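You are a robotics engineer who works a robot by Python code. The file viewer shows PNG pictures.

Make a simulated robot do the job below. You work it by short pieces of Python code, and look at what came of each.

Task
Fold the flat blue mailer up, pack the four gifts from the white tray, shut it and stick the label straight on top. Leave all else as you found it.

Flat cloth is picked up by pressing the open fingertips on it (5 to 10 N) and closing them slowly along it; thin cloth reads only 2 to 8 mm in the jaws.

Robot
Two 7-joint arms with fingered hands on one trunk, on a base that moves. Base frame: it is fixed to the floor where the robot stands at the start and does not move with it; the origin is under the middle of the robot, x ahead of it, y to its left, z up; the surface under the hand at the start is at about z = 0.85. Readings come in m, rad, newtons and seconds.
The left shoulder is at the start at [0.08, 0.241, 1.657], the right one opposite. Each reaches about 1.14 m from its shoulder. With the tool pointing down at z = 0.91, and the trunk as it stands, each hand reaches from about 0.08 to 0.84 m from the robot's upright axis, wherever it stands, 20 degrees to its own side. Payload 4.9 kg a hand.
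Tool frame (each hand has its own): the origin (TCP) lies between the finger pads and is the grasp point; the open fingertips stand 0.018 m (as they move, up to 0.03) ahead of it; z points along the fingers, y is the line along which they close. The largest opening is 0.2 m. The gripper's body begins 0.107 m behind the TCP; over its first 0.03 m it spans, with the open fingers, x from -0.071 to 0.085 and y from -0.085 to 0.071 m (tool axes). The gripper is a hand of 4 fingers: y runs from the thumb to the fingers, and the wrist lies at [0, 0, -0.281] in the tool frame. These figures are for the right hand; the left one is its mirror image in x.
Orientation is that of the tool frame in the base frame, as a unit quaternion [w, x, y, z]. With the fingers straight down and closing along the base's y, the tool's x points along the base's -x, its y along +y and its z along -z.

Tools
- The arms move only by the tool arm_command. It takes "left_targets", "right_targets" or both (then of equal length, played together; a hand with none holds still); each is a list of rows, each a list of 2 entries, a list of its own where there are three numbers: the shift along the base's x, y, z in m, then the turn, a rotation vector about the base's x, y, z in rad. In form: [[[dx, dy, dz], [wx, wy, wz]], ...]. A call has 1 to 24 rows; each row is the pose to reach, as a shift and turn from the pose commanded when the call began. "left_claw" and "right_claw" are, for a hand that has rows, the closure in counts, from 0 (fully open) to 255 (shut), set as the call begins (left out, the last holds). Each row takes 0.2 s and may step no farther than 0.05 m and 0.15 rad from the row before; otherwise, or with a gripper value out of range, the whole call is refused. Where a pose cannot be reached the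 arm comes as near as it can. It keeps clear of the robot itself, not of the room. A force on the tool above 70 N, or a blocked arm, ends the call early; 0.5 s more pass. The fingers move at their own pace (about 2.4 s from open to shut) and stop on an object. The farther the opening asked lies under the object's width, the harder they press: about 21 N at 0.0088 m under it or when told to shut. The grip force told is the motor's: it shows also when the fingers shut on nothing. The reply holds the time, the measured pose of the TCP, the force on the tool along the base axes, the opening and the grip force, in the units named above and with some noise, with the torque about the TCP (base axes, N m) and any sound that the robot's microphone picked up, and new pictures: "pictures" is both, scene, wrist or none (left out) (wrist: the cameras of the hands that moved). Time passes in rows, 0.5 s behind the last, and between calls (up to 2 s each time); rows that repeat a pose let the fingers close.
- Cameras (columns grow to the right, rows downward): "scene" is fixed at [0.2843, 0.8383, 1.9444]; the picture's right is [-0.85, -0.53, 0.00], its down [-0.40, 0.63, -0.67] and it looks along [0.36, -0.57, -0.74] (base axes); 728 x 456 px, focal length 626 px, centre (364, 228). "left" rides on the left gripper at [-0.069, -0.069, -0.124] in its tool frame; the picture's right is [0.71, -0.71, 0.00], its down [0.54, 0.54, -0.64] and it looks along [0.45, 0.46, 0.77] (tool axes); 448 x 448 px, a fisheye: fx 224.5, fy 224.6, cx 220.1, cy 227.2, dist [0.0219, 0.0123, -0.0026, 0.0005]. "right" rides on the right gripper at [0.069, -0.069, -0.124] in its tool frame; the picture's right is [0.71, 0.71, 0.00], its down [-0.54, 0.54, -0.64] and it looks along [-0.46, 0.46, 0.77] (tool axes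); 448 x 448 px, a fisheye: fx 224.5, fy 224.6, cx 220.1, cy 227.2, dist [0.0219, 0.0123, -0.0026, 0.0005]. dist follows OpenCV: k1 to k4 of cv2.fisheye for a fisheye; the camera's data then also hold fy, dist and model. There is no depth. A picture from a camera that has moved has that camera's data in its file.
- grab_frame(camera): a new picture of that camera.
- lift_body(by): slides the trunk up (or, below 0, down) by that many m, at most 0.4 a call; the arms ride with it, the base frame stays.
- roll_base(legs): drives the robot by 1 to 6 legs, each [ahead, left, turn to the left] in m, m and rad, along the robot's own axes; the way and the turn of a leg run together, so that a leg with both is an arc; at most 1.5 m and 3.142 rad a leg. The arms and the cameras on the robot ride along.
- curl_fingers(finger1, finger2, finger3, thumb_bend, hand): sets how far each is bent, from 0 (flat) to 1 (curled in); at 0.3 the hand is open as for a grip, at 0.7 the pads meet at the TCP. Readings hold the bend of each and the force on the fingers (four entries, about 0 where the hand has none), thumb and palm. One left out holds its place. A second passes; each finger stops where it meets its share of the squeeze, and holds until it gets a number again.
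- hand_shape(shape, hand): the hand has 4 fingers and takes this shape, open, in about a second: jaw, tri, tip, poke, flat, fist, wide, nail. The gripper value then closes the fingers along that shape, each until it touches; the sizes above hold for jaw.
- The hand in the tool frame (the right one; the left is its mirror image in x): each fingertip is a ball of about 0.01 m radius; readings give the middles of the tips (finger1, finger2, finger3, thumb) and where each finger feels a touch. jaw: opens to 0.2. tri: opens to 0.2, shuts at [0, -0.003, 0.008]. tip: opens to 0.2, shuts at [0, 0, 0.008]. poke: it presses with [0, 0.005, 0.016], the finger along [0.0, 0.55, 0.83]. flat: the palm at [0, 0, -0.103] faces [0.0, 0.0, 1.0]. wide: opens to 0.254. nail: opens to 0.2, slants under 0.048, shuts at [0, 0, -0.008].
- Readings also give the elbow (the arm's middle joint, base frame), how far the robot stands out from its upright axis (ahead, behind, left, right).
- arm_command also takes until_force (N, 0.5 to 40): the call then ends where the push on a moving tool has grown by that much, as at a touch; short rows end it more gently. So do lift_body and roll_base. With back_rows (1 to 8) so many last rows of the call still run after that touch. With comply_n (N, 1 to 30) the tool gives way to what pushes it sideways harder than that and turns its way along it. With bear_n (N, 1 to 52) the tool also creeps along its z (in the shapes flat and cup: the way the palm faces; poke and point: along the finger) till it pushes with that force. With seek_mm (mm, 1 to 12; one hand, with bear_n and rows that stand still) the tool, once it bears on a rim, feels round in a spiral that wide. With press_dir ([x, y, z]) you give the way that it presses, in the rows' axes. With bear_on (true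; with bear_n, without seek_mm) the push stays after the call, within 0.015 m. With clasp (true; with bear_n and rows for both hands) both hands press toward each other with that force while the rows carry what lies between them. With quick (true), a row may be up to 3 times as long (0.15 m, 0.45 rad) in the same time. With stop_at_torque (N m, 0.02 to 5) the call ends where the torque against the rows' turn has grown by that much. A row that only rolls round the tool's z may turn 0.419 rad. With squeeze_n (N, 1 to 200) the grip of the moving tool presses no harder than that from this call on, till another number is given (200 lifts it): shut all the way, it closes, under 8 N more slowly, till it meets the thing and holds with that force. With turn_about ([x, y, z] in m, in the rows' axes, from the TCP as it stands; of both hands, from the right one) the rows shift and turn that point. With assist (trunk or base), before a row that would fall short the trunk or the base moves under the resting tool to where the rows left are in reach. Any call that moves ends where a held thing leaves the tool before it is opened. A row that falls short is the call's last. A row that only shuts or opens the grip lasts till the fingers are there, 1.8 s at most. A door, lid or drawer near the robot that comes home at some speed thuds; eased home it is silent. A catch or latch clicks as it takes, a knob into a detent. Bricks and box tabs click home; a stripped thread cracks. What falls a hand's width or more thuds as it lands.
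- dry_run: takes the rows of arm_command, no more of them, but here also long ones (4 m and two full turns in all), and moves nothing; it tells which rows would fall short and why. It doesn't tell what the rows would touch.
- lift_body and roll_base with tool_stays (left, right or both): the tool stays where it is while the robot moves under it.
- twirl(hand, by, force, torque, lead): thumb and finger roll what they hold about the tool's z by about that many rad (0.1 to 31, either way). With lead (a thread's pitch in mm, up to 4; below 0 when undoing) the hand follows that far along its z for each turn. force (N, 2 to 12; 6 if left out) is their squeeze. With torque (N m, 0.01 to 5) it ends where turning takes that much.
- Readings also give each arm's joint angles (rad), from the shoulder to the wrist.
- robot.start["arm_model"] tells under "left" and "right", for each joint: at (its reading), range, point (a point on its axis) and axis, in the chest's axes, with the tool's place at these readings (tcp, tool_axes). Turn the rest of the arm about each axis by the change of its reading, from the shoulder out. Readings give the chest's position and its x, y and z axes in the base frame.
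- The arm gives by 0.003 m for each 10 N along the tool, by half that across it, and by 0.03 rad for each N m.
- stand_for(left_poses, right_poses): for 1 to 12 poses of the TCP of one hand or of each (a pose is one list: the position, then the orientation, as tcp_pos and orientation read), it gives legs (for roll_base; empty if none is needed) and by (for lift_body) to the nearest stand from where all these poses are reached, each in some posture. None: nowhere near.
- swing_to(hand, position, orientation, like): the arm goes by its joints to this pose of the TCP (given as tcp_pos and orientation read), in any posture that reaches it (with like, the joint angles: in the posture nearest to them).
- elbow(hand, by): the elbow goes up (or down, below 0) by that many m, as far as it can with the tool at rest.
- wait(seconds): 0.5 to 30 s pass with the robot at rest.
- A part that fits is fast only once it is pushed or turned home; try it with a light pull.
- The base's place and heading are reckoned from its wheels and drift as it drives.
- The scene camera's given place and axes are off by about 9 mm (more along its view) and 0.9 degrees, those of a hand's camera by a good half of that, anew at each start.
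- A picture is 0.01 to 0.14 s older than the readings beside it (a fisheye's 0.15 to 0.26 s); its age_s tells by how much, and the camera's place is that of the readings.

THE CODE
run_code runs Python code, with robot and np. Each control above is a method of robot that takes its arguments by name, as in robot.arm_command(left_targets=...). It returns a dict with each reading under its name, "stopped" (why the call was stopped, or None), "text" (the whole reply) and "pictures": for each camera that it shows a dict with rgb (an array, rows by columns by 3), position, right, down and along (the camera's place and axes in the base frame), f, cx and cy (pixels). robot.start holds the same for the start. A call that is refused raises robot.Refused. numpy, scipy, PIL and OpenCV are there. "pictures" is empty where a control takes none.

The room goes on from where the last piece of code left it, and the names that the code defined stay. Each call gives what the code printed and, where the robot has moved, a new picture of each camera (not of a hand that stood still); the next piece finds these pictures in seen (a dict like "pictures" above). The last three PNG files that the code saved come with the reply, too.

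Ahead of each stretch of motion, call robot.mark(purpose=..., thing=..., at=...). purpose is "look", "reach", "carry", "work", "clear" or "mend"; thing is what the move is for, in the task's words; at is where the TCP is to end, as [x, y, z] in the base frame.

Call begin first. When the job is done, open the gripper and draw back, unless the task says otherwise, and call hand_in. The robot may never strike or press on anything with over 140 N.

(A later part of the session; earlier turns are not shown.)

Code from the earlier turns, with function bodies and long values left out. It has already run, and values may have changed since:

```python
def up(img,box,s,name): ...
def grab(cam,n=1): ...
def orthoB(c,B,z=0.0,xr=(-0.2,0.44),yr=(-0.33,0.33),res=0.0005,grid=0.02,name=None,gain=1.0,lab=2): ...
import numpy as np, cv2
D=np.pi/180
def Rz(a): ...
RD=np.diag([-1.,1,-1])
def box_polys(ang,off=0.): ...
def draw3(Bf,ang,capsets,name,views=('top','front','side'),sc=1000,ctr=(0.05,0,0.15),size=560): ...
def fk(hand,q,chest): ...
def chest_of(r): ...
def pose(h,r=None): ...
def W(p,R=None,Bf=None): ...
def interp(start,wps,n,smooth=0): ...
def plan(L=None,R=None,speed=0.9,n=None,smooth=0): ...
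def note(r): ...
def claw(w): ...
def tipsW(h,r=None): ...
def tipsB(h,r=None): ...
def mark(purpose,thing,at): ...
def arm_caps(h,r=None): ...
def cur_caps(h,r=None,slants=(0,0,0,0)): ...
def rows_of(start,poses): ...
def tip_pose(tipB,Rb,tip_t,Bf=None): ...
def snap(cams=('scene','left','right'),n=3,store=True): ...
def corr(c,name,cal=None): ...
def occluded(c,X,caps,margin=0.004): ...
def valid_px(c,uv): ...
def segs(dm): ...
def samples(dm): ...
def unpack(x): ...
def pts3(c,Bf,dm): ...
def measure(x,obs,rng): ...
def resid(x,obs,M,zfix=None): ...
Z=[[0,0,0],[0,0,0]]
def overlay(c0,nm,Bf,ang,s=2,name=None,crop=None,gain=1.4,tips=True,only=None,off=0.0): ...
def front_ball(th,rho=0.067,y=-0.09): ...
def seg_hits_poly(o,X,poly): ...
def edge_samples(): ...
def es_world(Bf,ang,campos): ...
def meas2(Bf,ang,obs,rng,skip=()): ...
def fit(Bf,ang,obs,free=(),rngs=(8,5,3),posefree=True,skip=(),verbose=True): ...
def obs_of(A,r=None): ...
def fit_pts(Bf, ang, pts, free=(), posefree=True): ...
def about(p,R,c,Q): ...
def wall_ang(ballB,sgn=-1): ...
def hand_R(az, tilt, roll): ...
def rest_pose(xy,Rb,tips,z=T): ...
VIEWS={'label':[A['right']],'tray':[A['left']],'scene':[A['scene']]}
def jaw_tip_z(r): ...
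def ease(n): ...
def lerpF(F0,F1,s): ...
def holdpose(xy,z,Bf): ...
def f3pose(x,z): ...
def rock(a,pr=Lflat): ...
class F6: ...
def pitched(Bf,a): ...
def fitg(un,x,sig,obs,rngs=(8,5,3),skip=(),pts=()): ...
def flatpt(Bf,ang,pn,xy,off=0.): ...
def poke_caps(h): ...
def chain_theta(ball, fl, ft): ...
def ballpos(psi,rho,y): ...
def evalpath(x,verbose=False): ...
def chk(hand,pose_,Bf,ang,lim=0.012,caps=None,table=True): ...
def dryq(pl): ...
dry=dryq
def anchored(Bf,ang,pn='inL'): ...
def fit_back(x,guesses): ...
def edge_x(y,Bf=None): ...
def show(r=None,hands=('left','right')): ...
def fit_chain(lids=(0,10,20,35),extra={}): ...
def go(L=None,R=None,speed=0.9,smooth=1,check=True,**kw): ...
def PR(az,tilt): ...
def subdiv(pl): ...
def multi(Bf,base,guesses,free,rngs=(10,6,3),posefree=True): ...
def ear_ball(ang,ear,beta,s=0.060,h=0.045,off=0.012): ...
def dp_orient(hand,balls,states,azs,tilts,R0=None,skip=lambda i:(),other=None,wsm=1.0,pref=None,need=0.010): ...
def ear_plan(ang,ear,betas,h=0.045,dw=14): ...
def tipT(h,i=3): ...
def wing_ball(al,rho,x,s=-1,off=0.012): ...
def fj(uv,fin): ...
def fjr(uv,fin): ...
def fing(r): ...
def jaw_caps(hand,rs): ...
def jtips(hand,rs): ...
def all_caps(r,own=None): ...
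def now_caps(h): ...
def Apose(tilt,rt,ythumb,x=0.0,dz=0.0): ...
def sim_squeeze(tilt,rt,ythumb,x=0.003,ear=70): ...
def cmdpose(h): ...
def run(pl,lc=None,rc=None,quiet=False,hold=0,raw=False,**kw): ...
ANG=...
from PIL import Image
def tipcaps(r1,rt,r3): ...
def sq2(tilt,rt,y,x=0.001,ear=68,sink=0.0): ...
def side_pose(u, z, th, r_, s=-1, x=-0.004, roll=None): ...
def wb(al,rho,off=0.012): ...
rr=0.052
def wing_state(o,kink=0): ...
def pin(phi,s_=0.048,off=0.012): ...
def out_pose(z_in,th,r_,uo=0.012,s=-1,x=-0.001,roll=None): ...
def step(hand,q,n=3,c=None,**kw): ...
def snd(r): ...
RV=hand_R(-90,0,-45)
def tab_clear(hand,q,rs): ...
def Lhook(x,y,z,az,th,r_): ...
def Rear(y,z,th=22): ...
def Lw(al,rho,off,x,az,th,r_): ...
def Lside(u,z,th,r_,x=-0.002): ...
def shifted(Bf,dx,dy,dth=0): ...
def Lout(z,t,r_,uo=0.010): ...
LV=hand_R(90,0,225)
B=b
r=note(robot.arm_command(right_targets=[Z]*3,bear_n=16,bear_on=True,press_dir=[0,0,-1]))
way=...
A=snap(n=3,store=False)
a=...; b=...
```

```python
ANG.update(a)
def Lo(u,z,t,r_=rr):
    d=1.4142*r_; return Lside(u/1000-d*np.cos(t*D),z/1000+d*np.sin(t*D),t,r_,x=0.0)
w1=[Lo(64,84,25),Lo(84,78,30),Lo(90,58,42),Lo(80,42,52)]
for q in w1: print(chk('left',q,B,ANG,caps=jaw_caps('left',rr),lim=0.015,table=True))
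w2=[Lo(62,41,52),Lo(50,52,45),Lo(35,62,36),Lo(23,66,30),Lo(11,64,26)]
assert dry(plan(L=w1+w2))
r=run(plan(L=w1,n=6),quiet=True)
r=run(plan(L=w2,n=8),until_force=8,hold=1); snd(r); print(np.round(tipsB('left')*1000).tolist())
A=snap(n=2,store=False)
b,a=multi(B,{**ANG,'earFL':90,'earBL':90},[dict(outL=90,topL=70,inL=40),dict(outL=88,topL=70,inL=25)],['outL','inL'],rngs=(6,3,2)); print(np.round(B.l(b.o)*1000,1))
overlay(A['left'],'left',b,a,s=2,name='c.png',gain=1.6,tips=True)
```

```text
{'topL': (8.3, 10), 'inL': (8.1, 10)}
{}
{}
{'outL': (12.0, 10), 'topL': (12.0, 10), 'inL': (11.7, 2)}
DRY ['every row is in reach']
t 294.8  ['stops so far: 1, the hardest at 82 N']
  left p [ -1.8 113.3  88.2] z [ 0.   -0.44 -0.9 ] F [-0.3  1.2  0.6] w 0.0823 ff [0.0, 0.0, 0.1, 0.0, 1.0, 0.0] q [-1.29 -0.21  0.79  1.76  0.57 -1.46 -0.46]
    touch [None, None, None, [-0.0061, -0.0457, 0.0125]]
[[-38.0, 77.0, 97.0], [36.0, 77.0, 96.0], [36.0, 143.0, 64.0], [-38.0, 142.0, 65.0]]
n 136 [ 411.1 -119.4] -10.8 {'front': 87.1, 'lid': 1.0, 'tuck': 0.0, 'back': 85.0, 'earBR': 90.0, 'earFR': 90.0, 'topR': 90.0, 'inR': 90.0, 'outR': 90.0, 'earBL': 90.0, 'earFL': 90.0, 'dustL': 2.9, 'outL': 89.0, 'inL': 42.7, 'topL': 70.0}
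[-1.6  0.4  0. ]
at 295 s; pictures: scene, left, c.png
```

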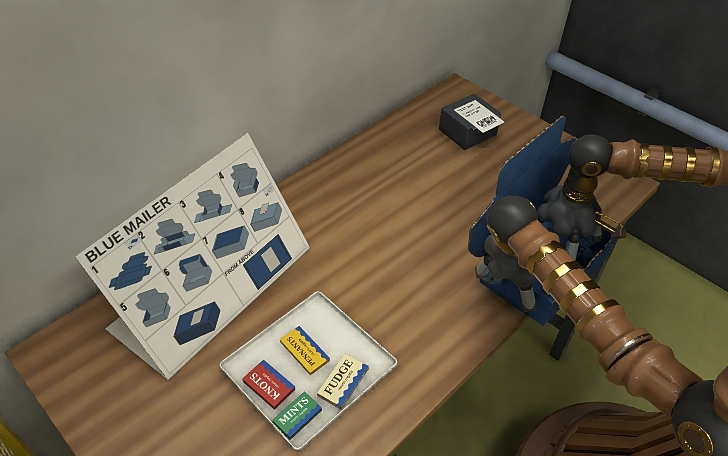

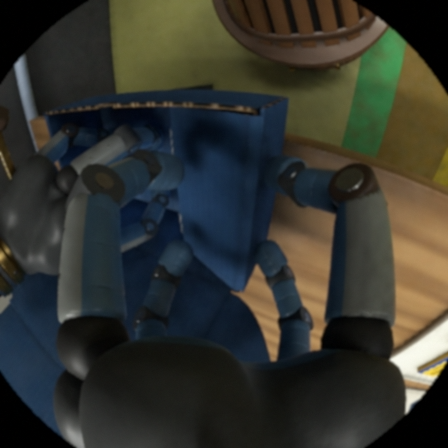

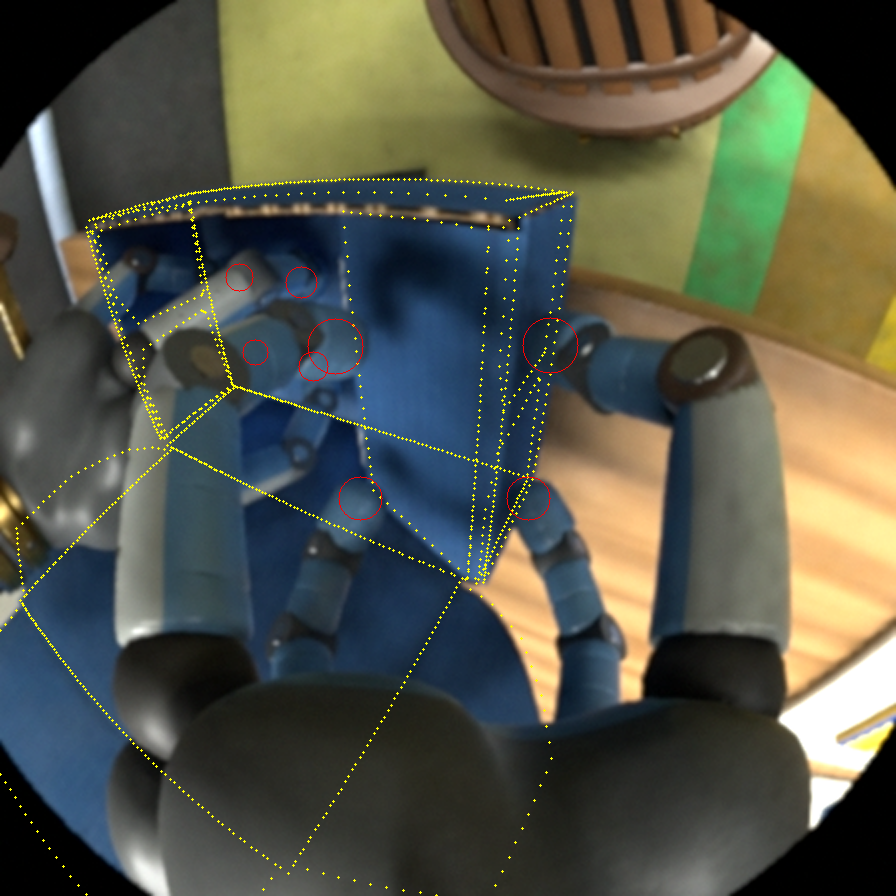

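```python
B=b; ANG.update(a)
way=[Lout(z,t,rr,uo=0.0105) for z,t in[(84,22),(72,20),(61,17),(54,14)]]
r=run(plan(L=way,n=7),until_force=8,quiet=True); assert not r['stopped']
qF=W([0.0,0.1255,0.041],hand_R(90,-2,225))
r=run(plan(L=[qF],n=4),lc=255,hold=6); snd(r)
for i in range(3):
    print(r['t'],r['left_gripper_force'],r['left_bend'],r['left_finger forces'],r['left_mean force'],np.round(tipsB('left')*1000,1).tolist())
    if r['left_gripper_force']>18: break
    r=note(robot.wait(seconds=0.7)); snd(r)
```

```text
t 299.4  ['stops so far: 1, the hardest at 82 N']
  left p [ -0.4 123.   39.9] z [ 0.    0.03 -1.  ] F [ 0.4 -1.8  0.1] w 0.0473 ff [4.7, 4.2, 4.3, 0.0, 2.2, 0.1] q [-1.39 -0.08  0.71  1.64  0.02 -1.59 -0.3 ]
    touch [[-0.0151, -0.0044, 0.0094], [0.0041, 0.0149, 0.0096], [0.0173, 0.0042, 0.0022], [-0.0058, -0.0185, 0.0022]]
299.4 17.2 [0.69, 0.69, 0.67, 0.61] [4.7, 4.2, 4.3, 0.0, 2.2, 0.1] [0.07, -1.81, 0.13] [[-12.9, 109.2, 38.0], [12.8, 108.6, 38.0], [14.7, 141.0, 38.8], [-18.0, 140.7, 37.9]]
300.4 15.4 [0.71, 0.71, 0.7, 0.63] [9.2, 8.8, 8.6, 0.0, 7.5, 0.1] [1.54, 0.45, 0.04] [[-9.1, 115.2, 38.0], [8.0, 114.7, 38.3], [9.2, 138.8, 38.8], [-13.7, 137.9, 37.9]]
301.1 21.8 [0.71, 0.71, 0.7, 0.63] [8.1, 8.3, 8.5, 0.0, 7.1, 0.2] [1.14, 1.62, 0.16] [[-9.0, 115.0, 38.3], [8.1, 114.5, 38.6], [11.0, 138.5, 38.6], [-15.0, 138.9, 38.6]]
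at 301 s; pictures: scene, left
```

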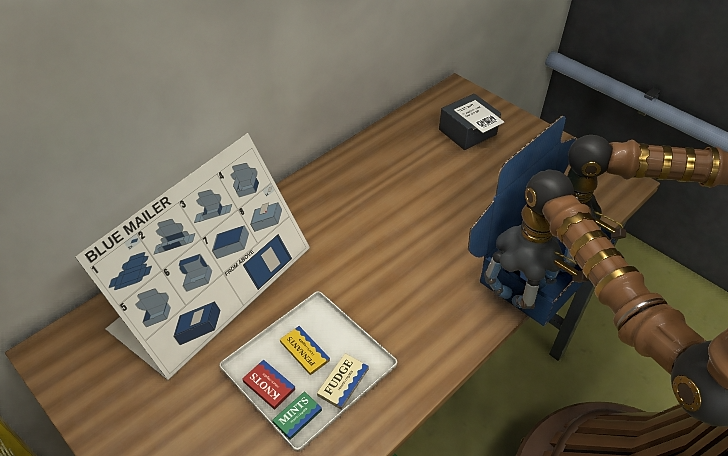

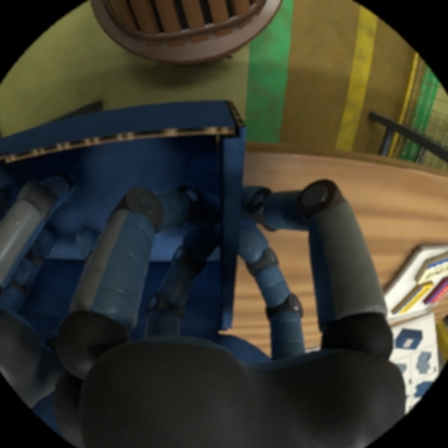

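```python
def tabview(name,prev=None):
    c=corr(grab('right',4),'right')
    im=orthoB(c,B,z=0.003,xr=(-0.08,0.02),yr=(0.10,0.14),res=0.00015,grid=0.005,gain=4.0,lab=2)
    if prev is not None: im=np.hstack([prev,im])
    Image.fromarray(im).save(name); return im
t1=tabview('a.png')
d=B.R@np.array([0,0.001,0])
r=note(robot.arm_command(left_targets=[[(d+[0,0,-0.002*i]).tolist(),[0,0,0]] for i in (1,2,3,4,4)],until_force=15)); snd(r)
print(r['left_gripper_force'],r['left_bend'],r['left_finger forces'],r['left_force'],np.round(tipsB('left')*1000,1).tolist())
t2=tabview('a.png',t1)
```

```text
20.7 [0.71, 0.71, 0.7, 0.63] [12.6, 12.1, 12.2, 0.1, 11.0, 0.0] [-1.3, 2.7, 13.2] [[-7.8, 115.1, 36.7], [9.3, 114.6, 37.0], [11.4, 138.2, 37.6], [-13.2, 138.4, 36.1]]
at 303 s; pictures: scene, a.png
```

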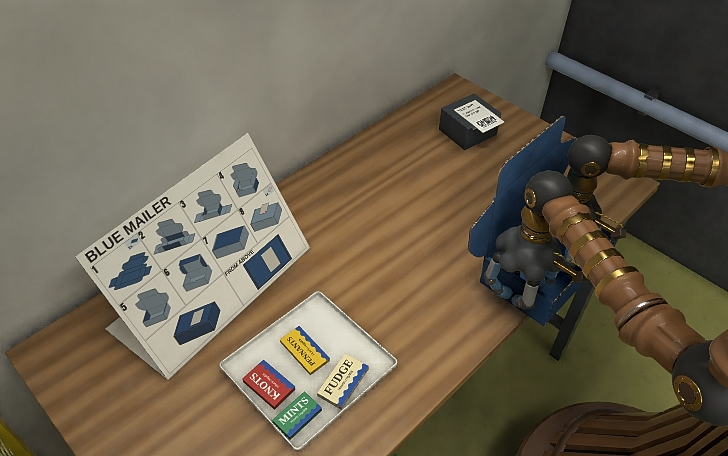

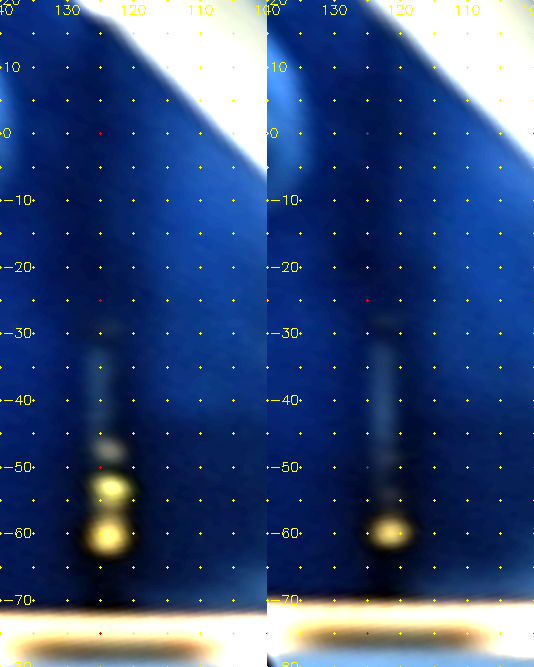

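```python
pb=B.l(pose('left')[0])
r=run({'left':[W([0.0,0.126,0.039],LV)]*3},lc=claw(0.07),quiet=True); snd(r)
way=[W([0.0,0.126,0.06],LV),W([0.0,0.128,0.090],LV),W([0.0,0.136,0.111],LV),W([0.0,0.152,0.113],LV),W([0.0,0.156,0.109],LV)]
mark('reach','mailer left side wall top',way[-1][0])
r=run({'left':way},hold=1); snd(r); print(np.round(tipsB('left')*1000,1).tolist())
A=snap(n=3,store=False)
ANG.update(outL=90,topL=90,inL=90)
b,a=multi(B,ANG,[{}],['outL'],rngs=(5,3,2)); print(np.round(B.l(b.o)*1000,1))
t3=tabview('a.png',t2)
overlay(A['left'],'left',B,ANG,s=5,crop=(130,70,290,290),name='c.png',gain=2.0,tips=True,only=('base','inL','outL','front','topL'))
```

```text
t 305.4  ['stops so far: 1, the hardest at 82 N']
  left p [ -0.6 156.2 107. ] z [-0.01 -0.   -1.  ] F [-1.  -0.2  0. ] w 0.0705 ff [0.0, 0.0, 0.1, 0.1, 0.0, 0.1] q [-1.39 -0.13  0.78  1.83  0.1  -1.74 -0.34]
[[-33.0, 124.2, 99.8], [30.8, 125.3, 99.3], [30.2, 187.1, 98.7], [-30.8, 186.7, 99.3]]
n 123 [ 410.8 -120.9] -11.2 {'front': 87.1, 'lid': 1.0, 'tuck': 0.0, 'back': 85.0, 'earBR': 90.0, 'earFR': 90.0, 'topR': 90.0, 'inR': 90.0, 'outR': 90.0, 'earBL': 90.0, 'earFL': 90.0, 'dustL': 2.9, 'outL': 90.1, 'inL': 90.0, 'topL': 90.0}
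[ 0.  -1.5  0. ]
at 305 s; pictures: scene, left, a.png, c.png
```

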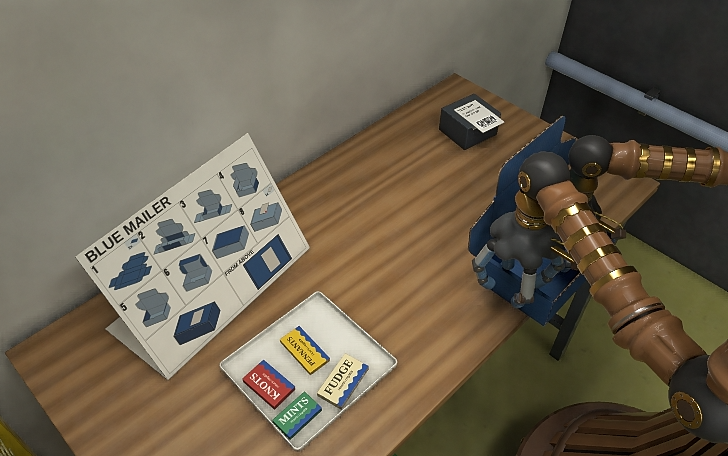

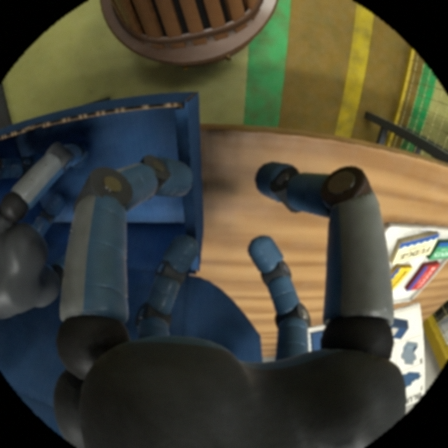

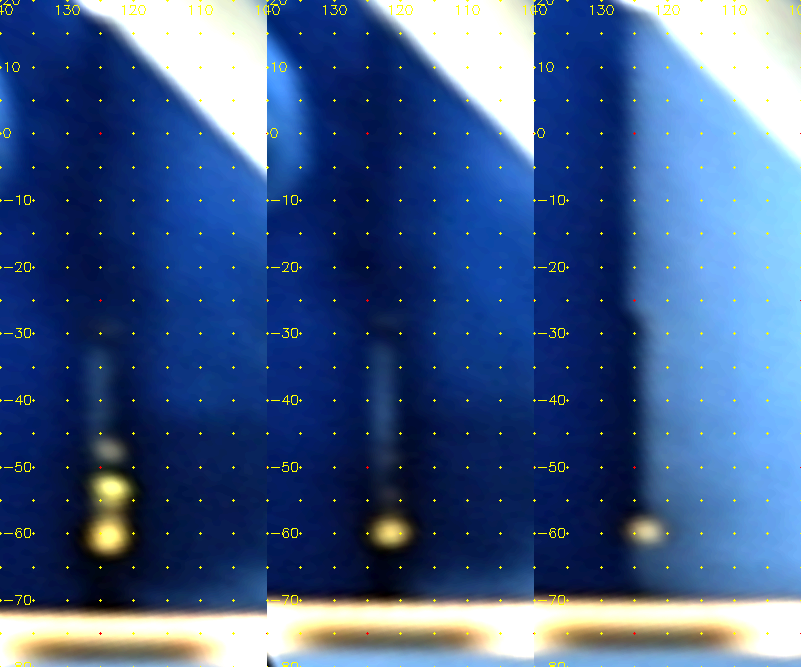

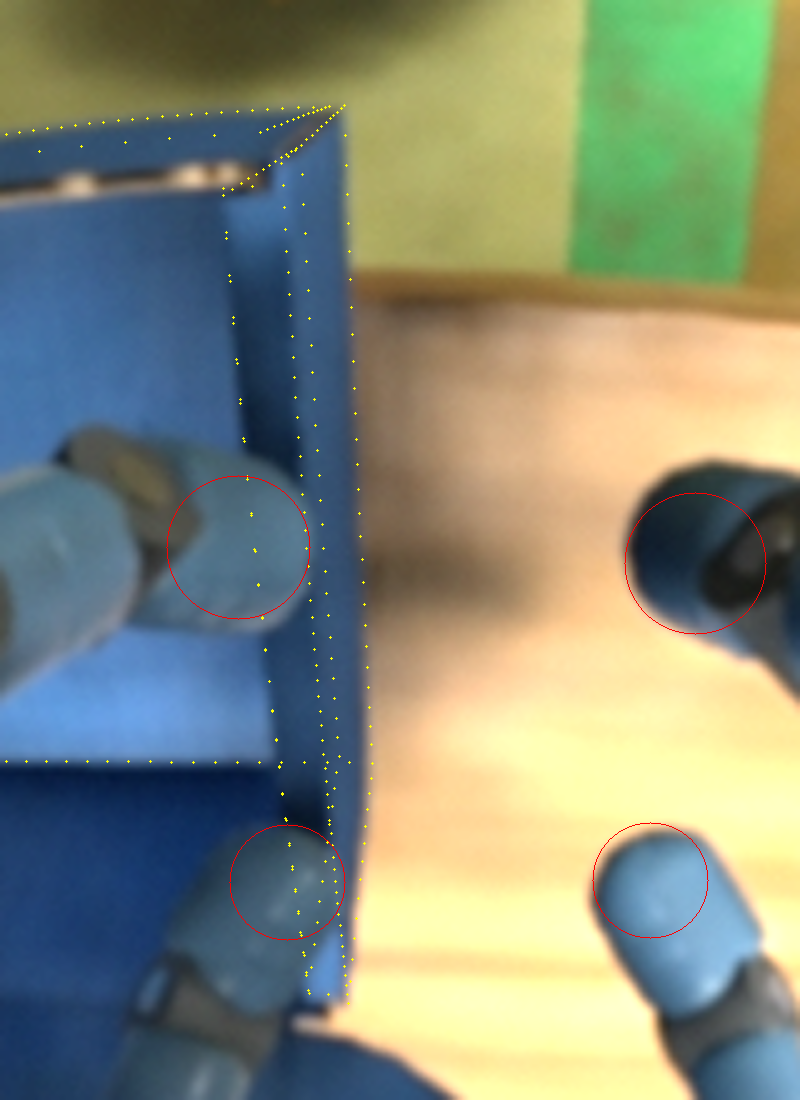

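```python
d=(B.R@np.array([0,-0.001,-0.002])).tolist()
mark('work','mailer left side wall tabs',pose('left')[0]-[0,0,0.005])
r=note(robot.arm_command(left_targets=[[d,[0,0,0]]]*8,bear_n=26,press_dir=[0,0,-1])); snd(r); show(r); print(np.round(tipsB('left')*1000,1).tolist())
t4=tabview('a.png',t3[:,-266:])
```

```text
SOUND ['heard: click, click']
t 307.5  ['heard: click, click', 'stops so far: 1, the hardest at 82 N']
  left p [ -0.5 154.9 100.8] z [ 0.   -0.03 -1.  ] F [-1.3  1.2 24.2] w 0.0698 ff [14.1, 14.5, 0.0, 0.0, 0.1, 0.0] q [-1.38 -0.14  0.78  1.82  0.12 -1.71 -0.34]
    touch [[-0.0417, -0.0039, 0.0189], [0.0046, 0.0419, 0.0194], None, None]
  right p [  4.6 -45.6  21.5] z [ 0. -0. -1.] F [ 0.1  0.6 16.2] w 0.0608 ff [4.4, 0.1, 6.1, 0.1, 5.7, 0.0] q [-0.72 -0.28  0.35  1.78  0.09 -1.51 -0.22]
    touch [[0.038, 0.0002, 0.0197], None, [-0.0384, 0.0001, 0.019], [0.0012, -0.0423, 0.0194]]
[[-31.3, 123.7, 93.7], [29.6, 124.9, 93.8], [30.4, 185.6, 92.0], [-30.6, 185.3, 92.1]]
at 308 s; pictures: scene, left, a.png
```

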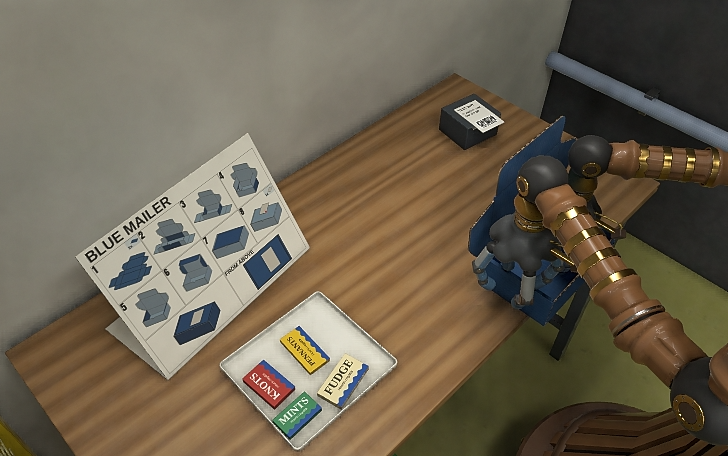

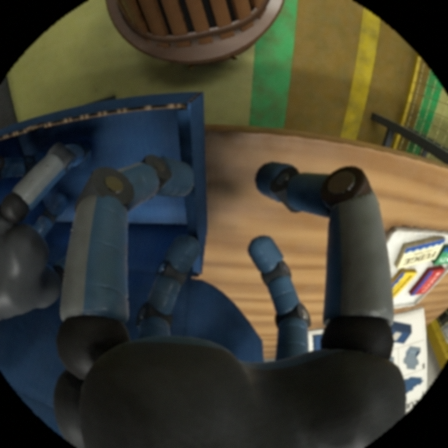

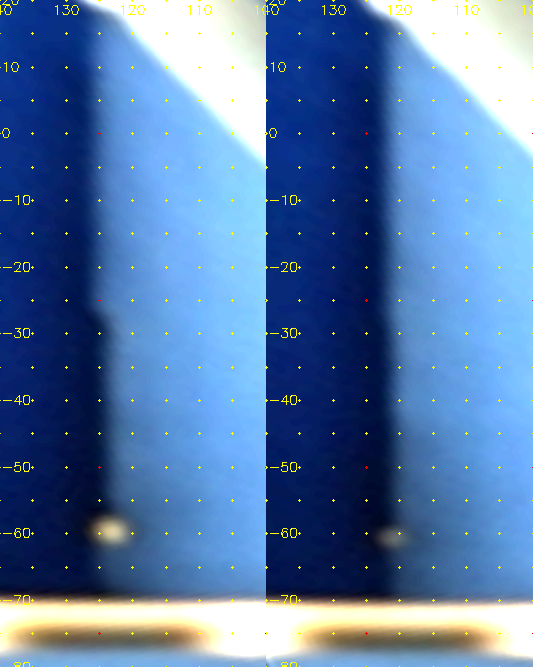

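```python
B=b
S=corr(grab('scene',6),'scene')
WF=shifted(B,0,0); WF.o=np.array([0,0,B.o[2]]); WF.th=0; WF.R=np.eye(3)
im=orthoB(S,WF,z=0.022,xr=(0.54,0.90),yr=(0.18,0.54),res=0.0004,grid=0.02,gain=1.0,lab=2,name='a.png')
up(S['rgb'],(210,280,410,456),5,'b.png')
print([ (k,len(v) if isinstance(v,(list,tuple)) else type(v)) for k,v in VIEWS.items()])
```

```text
[('label', 3), ('tray', 1), ('scene', 2)]
at 308 s; pictures: a.png, b.png
```

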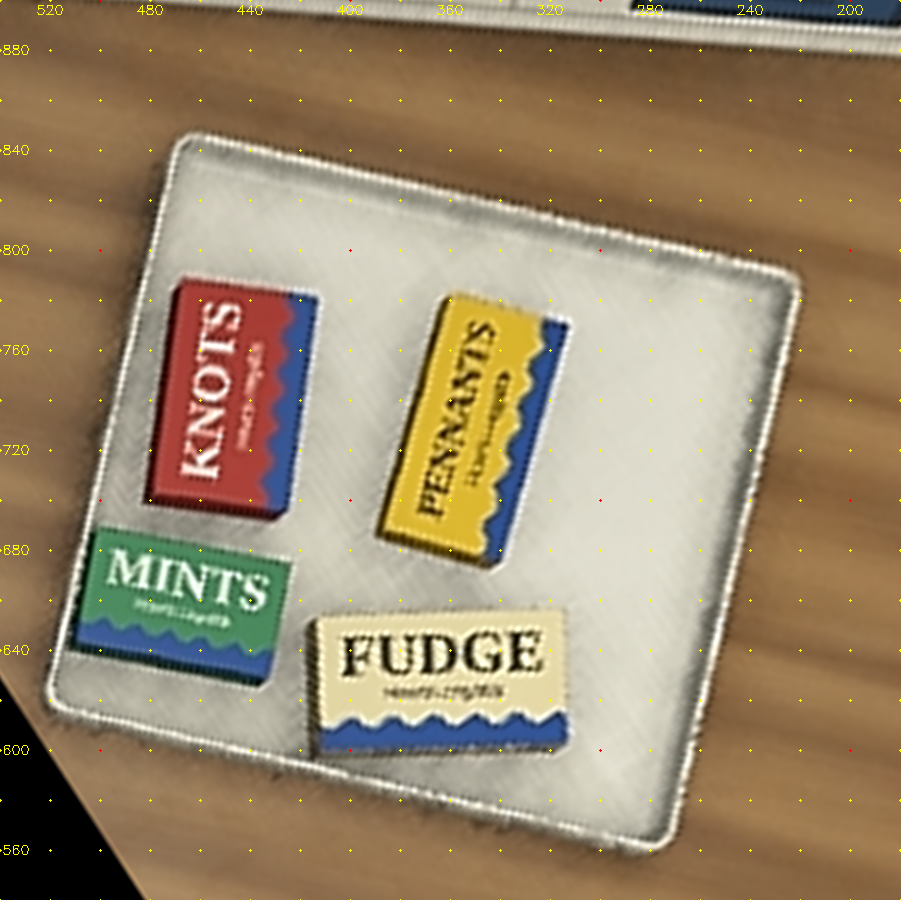

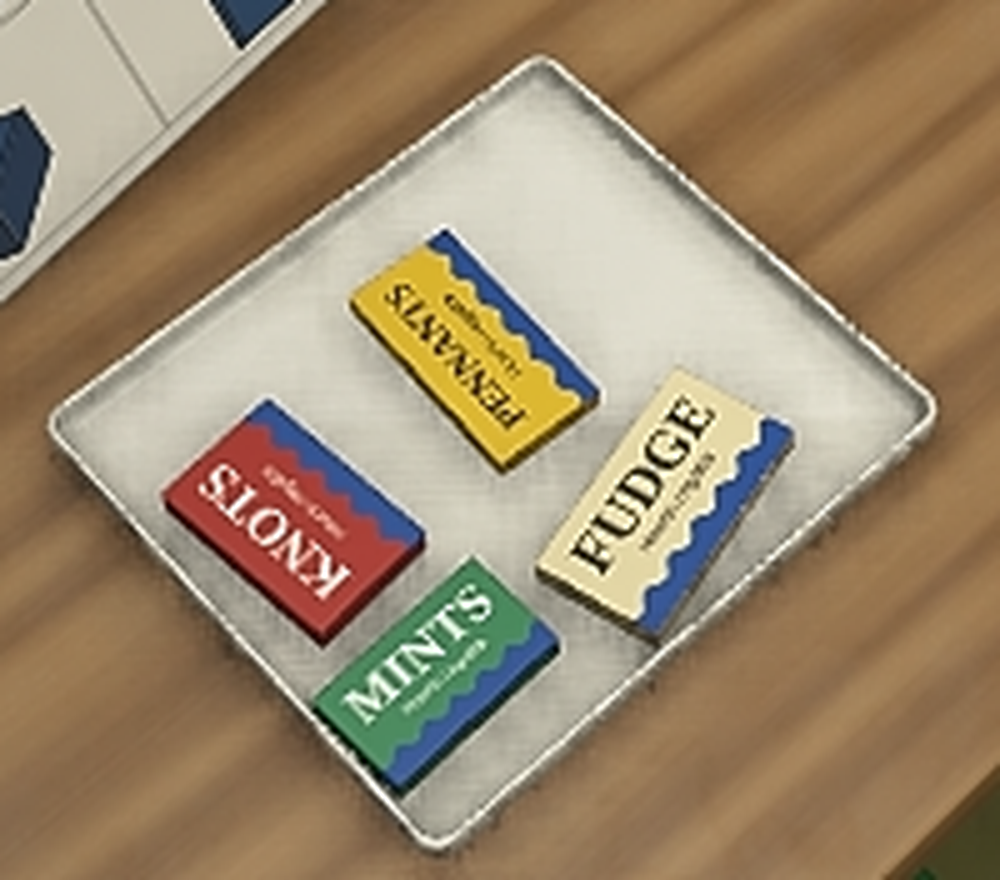

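```python
ANG.update(front=88.5,back=85,lid=1,outL=90,topL=90,inL=90,earFL=90,earBL=90,dustL=2)
GF={'PENNANTS':[0.729,0.350,-15.9,0.100,0.050],'KNOTS':[0.7425,0.447,-9.0,0.086,0.056],'MINTS':[0.660,0.466,80.5,0.079,0.048],'FUDGE':[0.628,0.362,92.4,0.101,0.054]}
TZ=B.o[2]
def Lw_(x,y,z,yaw): return (np.array([x,y,TZ+z]),Rz(225+yaw)@RD)
g=GF['PENNANTS']; qH=Lw_(g[0],g[1],0.125,g[2])
pb=B.l(pose('left')[0]); pr=B.l(pose('right')[0])
L1=[W(pb+[0,0.004,0.02],LV),W([-0.01,0.20,0.15],LV),W([0.0,0.27,0.17],LV)]
R1=[W([0.003,pr[1],0.027],RV),W([0.002,-0.02,0.029],RV),W([0.002,0.0,0.029],RV)]
print(chk('right',R1[-1],B,ANG,caps=jaw_caps('right',0.086),lim=0.02,table=False))
pl=plan(L=L1,R=R1,n=7); assert dry(pl)
mark('carry','mailer',B.w(np.array([0.145,0,0.029])))
r=run(pl,rc=claw(0.152),lc=claw(0.11),quiet=True); snd(r)
L2=[W([0.08,0.38,0.17],LV),qH]
R2=[W([0.012,0.0,0.029],RV),W([0.140,0.0,0.029],RV),W([0.147,0.0,0.029],RV)]
xs=0.002+0.145*(0.5-0.5*np.cos(np.linspace(0,np.pi,11)[1:]))
pl={'left':plan(L=L2,n=10,smooth=1)['left'],'right':[W([x,0,0.029],RV) for x in xs]}
for q,qr,x in zip(pl['left'],pl['right'],xs): print(chk('left',q,shifted(B,x,0),ANG,caps=jaw_caps('left',0.065),lim=0.05,table=False),end='')
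assert dry(pl)
r=run(pl,hold=1); snd(r)
A=snap(n=3,store=False)
b,a=multi(shifted(B,0.14,0),ANG,[{}],['front','back','lid'])
overlay(A['scene'],'scene',b,a,s=3,crop=(330,60,640,340),name='a.png',gain=1.2)
```

```text
{'base': (7.5, 2), 'front': (6.1, 1), 'back': (4.7, 5), 'lid': (9.8, 4)}
DRY ['every row is in reach']
{'dustL': (37.0, 4)}{}{}{}{}{}{}{}{}{}DRY ['every row is in reach']
t 312.3  ['stops so far: 1, the hardest at 82 N']
  left p [218.3 521.3 126.2] z [-0.  0. -1.] F [ 0.  -0.2 -0.1] w 0.1102 ff [0.0, 0.0, 0.0, 0.0, 0.0, 0.0] q [-0.39  0.62  1.    1.17 -0.51 -1.54 -1.57]
  right p [145.9  -0.1  28.1] z [ 0.  0. -1.] F [ 0.  -0.1 -0.4] w 0.1522 ff [0.0, 0.0, 0.0, 0.1, 0.0, 0.1] q [-0.62  0.06  0.46  1.49 -0.03 -1.54 -0.43]
n 91 [ 551.9 -147. ] -11.4 {'front': 91.9, 'lid': 16.0, 'tuck': 0.0, 'back': 74.1, 'earBR': 90.0, 'earFR': 90.0, 'topR': 90.0, 'inR': 90.0, 'outR': 90.0, 'earBL': 90.0, 'earFL': 90.0, 'dustL': 2.0, 'outL': 90.0, 'inL': 90.0, 'topL': 90.0}
at 312 s; pictures: scene, right, left, a.png
```

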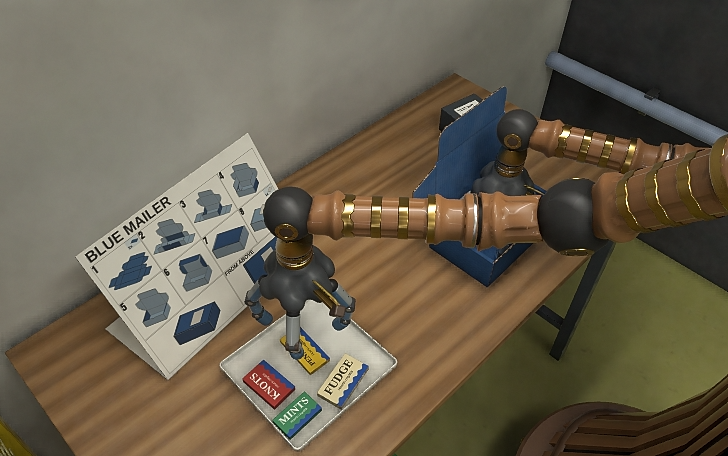

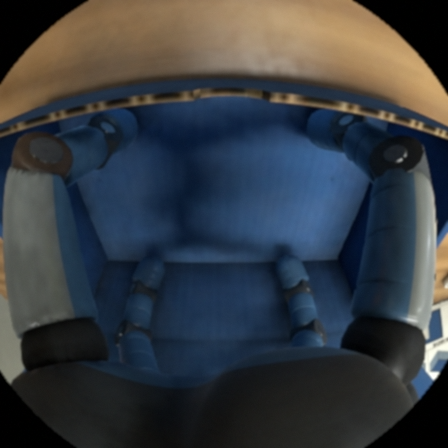

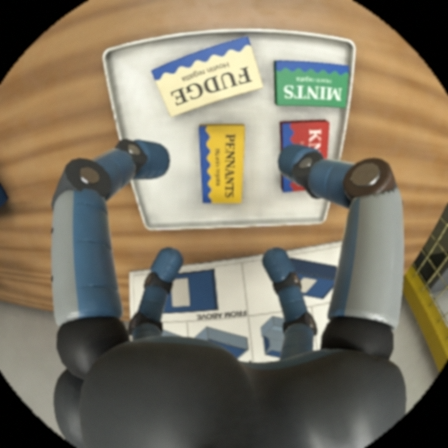

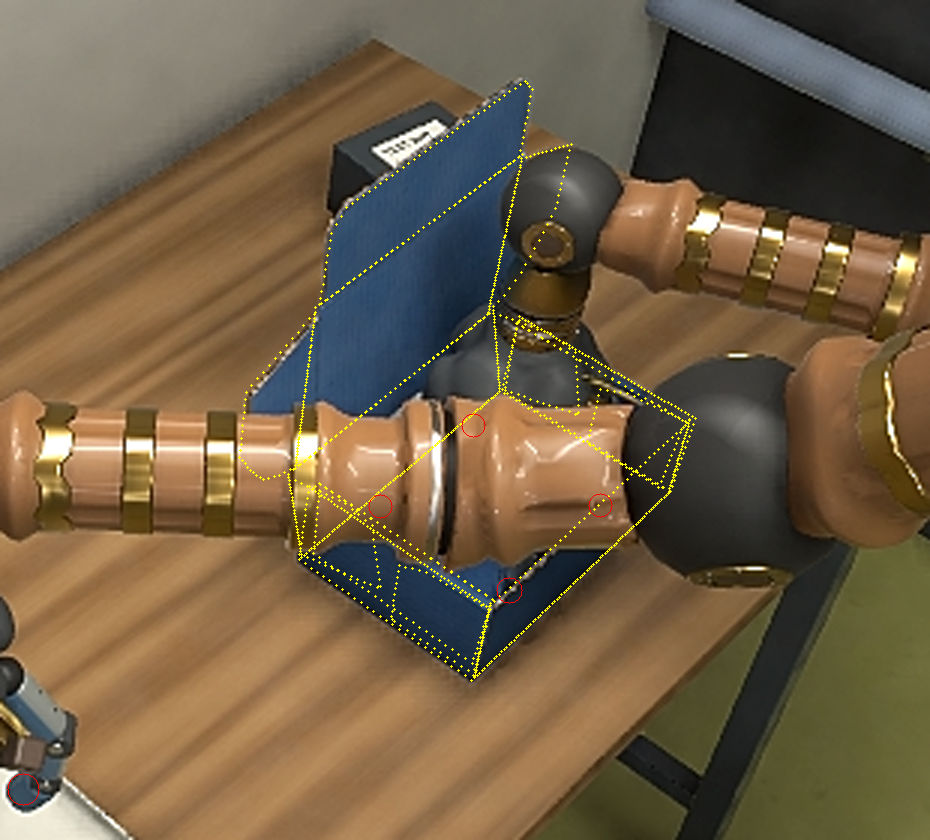

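```python
b,a=multi(shifted(B,0.14,0),ANG,[{}],['lid']); B=b; ANG.update(a)
cL=corr(grab('left',4),'left')
im=orthoB(cL,WF,z=0.016,xr=(0.54,0.90),yr=(0.18,0.54),res=0.0004,grid=0.02,gain=1.0,lab=2,name='a.png')
im=orthoB(S,WF,z=0.016,xr=(0.54,0.90),yr=(0.18,0.54),res=0.0004,grid=0.02,gain=1.0,lab=2,name='b.png')
print(cL['position'],S['position'],TZ)
```

```text
n 86 [ 553.4 -143. ] -11.2 {'front': 88.5, 'lid': 2.0, 'tuck': 0.0, 'back': 85.0, 'earBR': 90.0, 'earFR': 90.0, 'topR': 90.0, 'inR': 90.0, 'outR': 90.0, 'earBL': 90.0, 'earFL': 90.0, 'dustL': 2.0, 'outL': 90.0, 'inL': 90.0, 'topL': 90.0}
[0.62742493 0.37639576 1.10607945] [0.28653023 0.84013091 1.94648833] 0.8510172314896662
at 312 s; pictures: a.png, b.png
```

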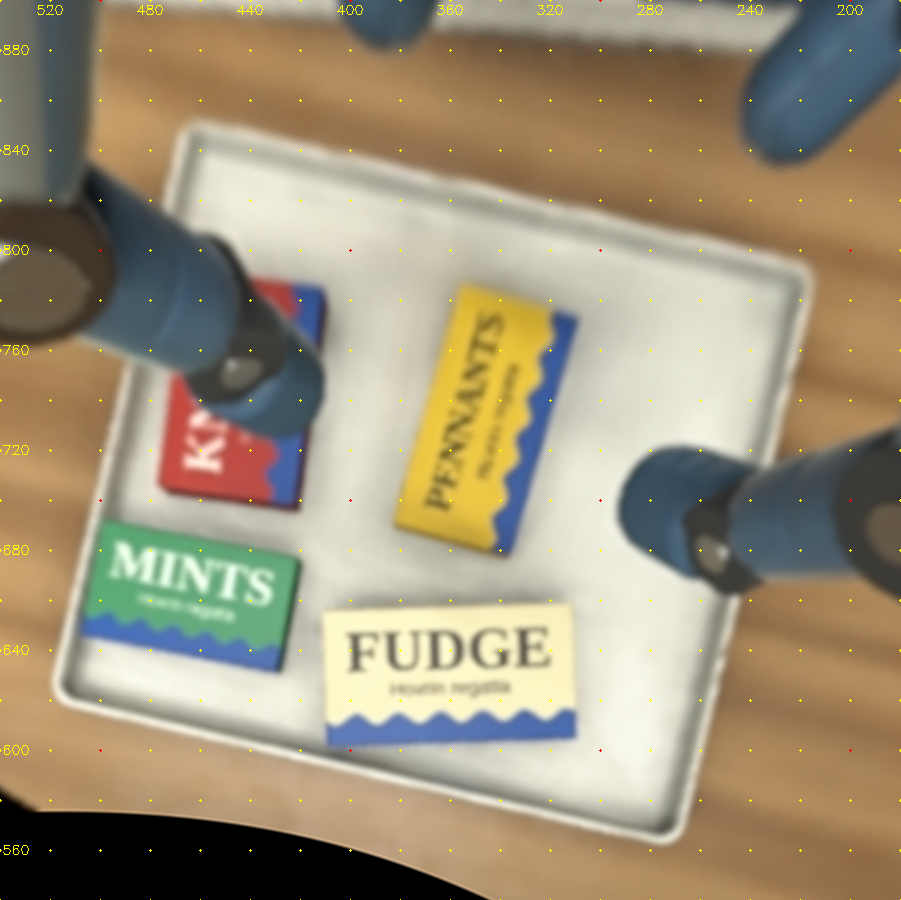

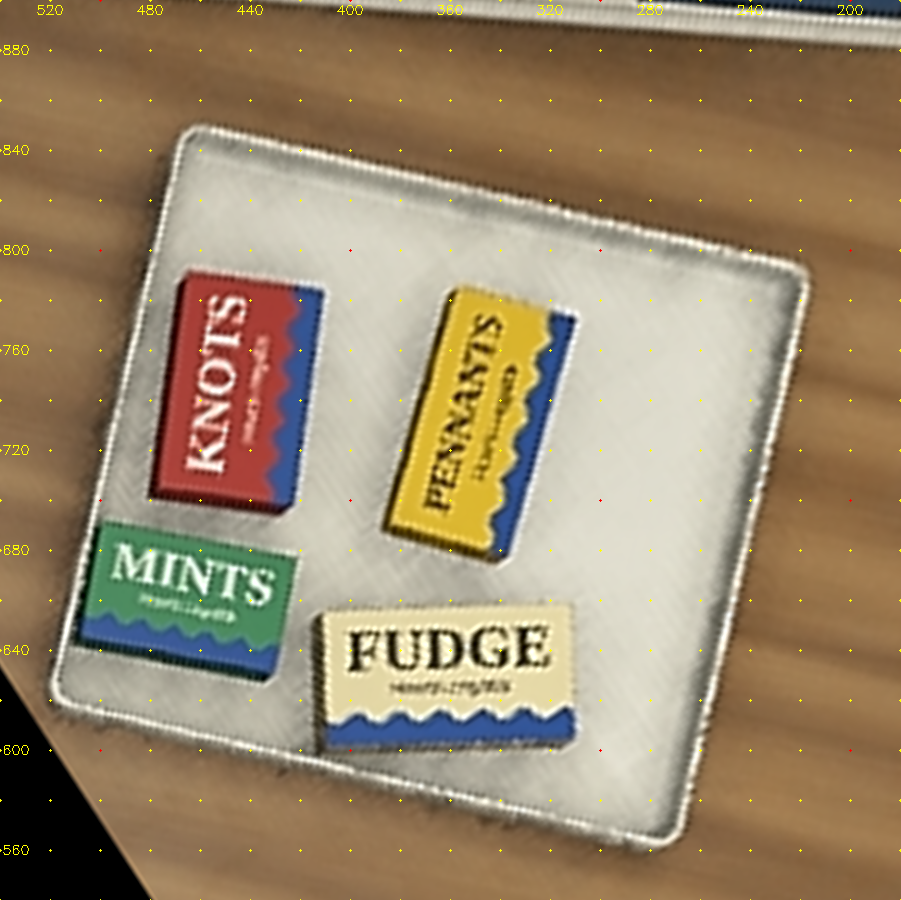

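```python
GF={'PENNANTS':[0.732,0.3457,-16.1,0.0985,0.0475],'KNOTS':[0.745,0.443,-7.0,0.086,0.055],'MINTS':[0.6615,0.4635,79.5,0.080,0.047],'FUDGE':[0.630,0.360,92.0,0.099,0.0535]}
g=GF['PENNANTS']; qG=Lw_(g[0],g[1],0.028,g[2])
pr=B.l(pose('right')[0])
Rw=[W([0.002,0.0,0.075],RV),W([-0.005,-0.02,0.135],RV),W([-0.02,-0.13,0.21],hand_R(-90,0,-25)),W([0.0,-0.25,0.27],hand_R(-90,0,15)),W([0.04,-0.29,0.29],hand_R(-90,0,40))]
plR=plan(R=Rw,n=14,smooth=1)['right']
for q in plR: print(chk('right',q,B,ANG,caps=jaw_caps('right',0.07),lim=0.012,table=False),end='')
p0,R0=pose('left'); ss=0.5-0.5*np.cos(np.linspace(0,np.pi,9)[1:])
plL=[(p0+(qG[0]-p0)*np.array([min(1,1.6*s),min(1,1.6*s),s]),qG[1]) for s in ss]; plL+= [plL[-1]]*(len(plR)-len(plL))
pl={'left':plL,'right':plR}; assert dry(pl)
mark('reach','gift PENNANTS',qG[0])
r=run(pl,lc=claw(0.096),rc=claw(0.05)); snd(r)
r=note(robot.arm_command(left_targets=[Z]*5,bear_n=3,press_dir=[0,0,-1])); show(r,('left',))
print(np.round((tipsW('left')-[0,0,TZ])*1000,1).tolist())
```

```text
{}{}{}{}{}{}{}{}{}{}{}{}{}{}DRY ['every row is in reach']
t 321.2  ['stops so far: 1, the hardest at 82 N']
  left p [ 81.5 516.5  28.4] z [ 0.  0. -1.] F [ 0.4  0.4 -0.8] w 0.0942 ff [0.0, 0.0, 0.0, 0.0, 0.1, 0.1] q [-0.23  0.65  0.95  0.81 -0.54 -1.27 -1.5 ]
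  right p [  44.3 -289.7  290.2] z [ 0.  0. -1.] F [-0.6  0.9  0.1] w 0.0504 ff [0.1, 0.0, 0.0, 0.0, 0.0, 0.0] q [ 1.46  1.08 -1.78  1.97  1.03 -1.58 -1.51]
t 322.4  ['stops so far: 1, the hardest at 82 N']
  left p [ 82.6 516.   22.2] z [-0.  0. -1.] F [ 0.2 -0.   0.1] w 0.0942 ff [0.4, 0.1, 0.0, 0.1, 0.0, 0.0] q [-0.22  0.66  0.94  0.78 -0.55 -1.25 -1.49]
[[683.7, 318.5, 13.5], [763.1, 296.4, 14.0], [784.8, 374.4, 13.7], [707.4, 397.1, 15.0]]
at 322 s; pictures: scene, right, left
```

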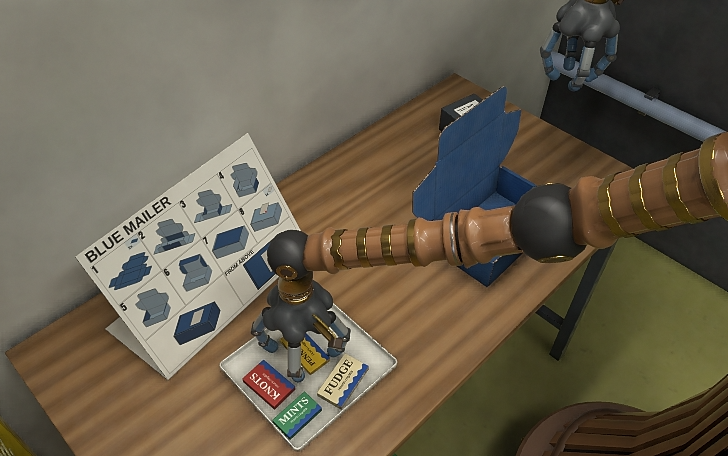

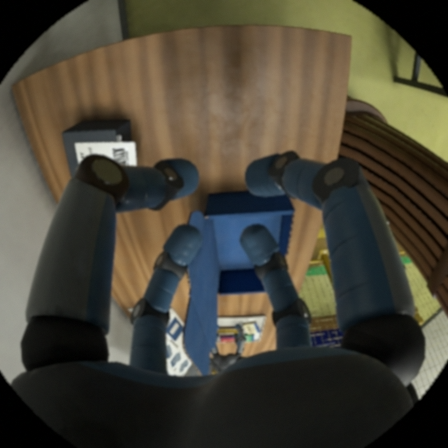

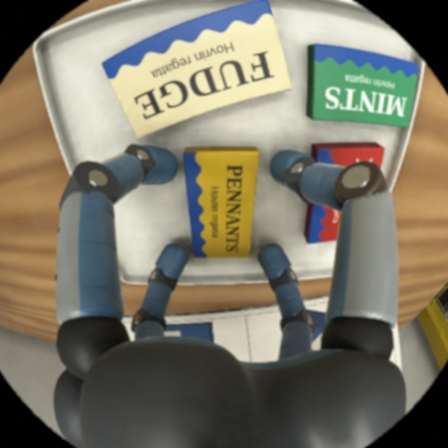

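```python
r=note(robot.arm_command(left_targets=[Z]*4,bear_n=3,press_dir=[0,0,-1])); show(r,('left',))
r=note(robot.arm_command(left_targets=[Z]*7,left_claw=255,squeeze_n=8)); show(r,('left',)); print(r['left_gripper_force'],r['left_fingertips'])
print(np.round((tipsW('left')-[0,0,TZ])*1000,1).tolist(), r['right_elbow'])
```

```text
t 323.6  ['stops so far: 1, the hardest at 82 N']
  left p [ 81.  514.8  23. ] z [ 0.  0. -1.] F [-0.4  0.4  2.8] w 0.0953 ff [0.0, 2.0, 0.0, 0.0, 0.0, 0.0] q [-0.22  0.66  0.94  0.78 -0.55 -1.25 -1.49]
    touch [None, [-0.0008, 0.0567, 0.0192], None, None]
t 326.1  ['stops so far: 1, the hardest at 82 N']
  left p [ 82.1 515.6  22.3] z [-0.  0. -1.] F [-0.2 -0.2  1.7] w 0.0691 ff [9.5, 6.8, 6.2, 0.0, 9.4, 0.0] q [-0.22  0.66  0.94  0.78 -0.55 -1.25 -1.49]
    touch [[-0.0424, -0.0027, 0.0081], [0.0025, 0.0394, 0.0063], [0.0382, 0.004, 0.0067], [-0.0054, -0.0357, 0.0081]]
7.8 [[-0.0467, 0.0034, 0.0069], [-0.0014, 0.0438, 0.0068], [0.0421, -0.0013, 0.007], [-0.0003, -0.0407, 0.0089]]
[[695.0, 321.2, 15.3], [754.2, 307.8, 15.3], [770.4, 368.4, 15.3], [714.2, 382.3, 13.5]] [0.1638, -0.6222, 1.4385]
at 326 s; pictures: scene, left
```

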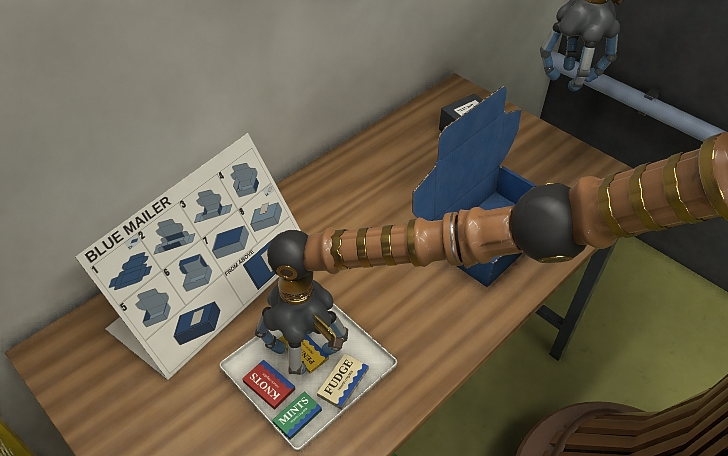

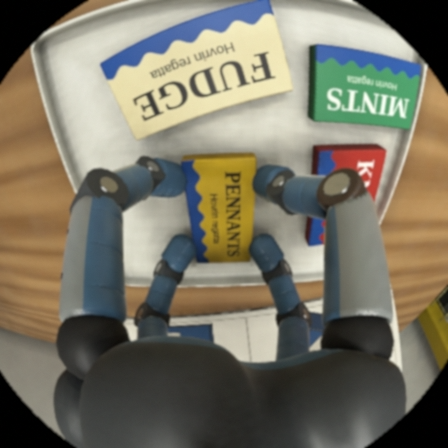

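```python
A=snap(n=3,store=False)
b,a=multi(B,ANG,[{}],['lid','back','front']); B=b; ANG.update(a)
overlay(A['right'],'right',b,a,s=4,crop=(160,170,330,400),name='a.png',gain=1.4,tips=False)
p,R=pose('left')
mark('carry','gift PENNANTS',B.w(np.array([0,-0.047,0.024])))
r=run({'left':[(p+[0,0,z],R) for z in(0.006,0.016,0.035,0.06)]},hold=0); snd(r); print(r['left_gripper_force'])
```

```text
n 253 [ 549.1 -144.6] -10.7 {'front': 94.3, 'lid': 3.6, 'tuck': 0.0, 'back': 82.8, 'earBR': 90.0, 'earFR': 90.0, 'topR': 90.0, 'inR': 90.0, 'outR': 90.0, 'earBL': 90.0, 'earFL': 90.0, 'dustL': 2.0, 'outL': 90.0, 'inL': 90.0, 'topL': 90.0}
t 327.4  ['stops so far: 1, the hardest at 82 N']
  left p [ 88.4 517.8  83.8] z [ 0.    0.01 -1.  ] F [ 1.   0.2 -1. ] w 0.0694 ff [9.7, 7.3, 6.7, 0.1, 10.1, 0.1] q [-0.31  0.62  0.94  1.02 -0.49 -1.43 -1.52]
    touch [[-0.0418, -0.0027, 0.0063], [0.0034, 0.0386, 0.0069], [0.0378, 0.0036, 0.0073], [-0.0046, -0.0359, 0.0075]]
7.9
at 327 s; pictures: scene, left, a.png
```

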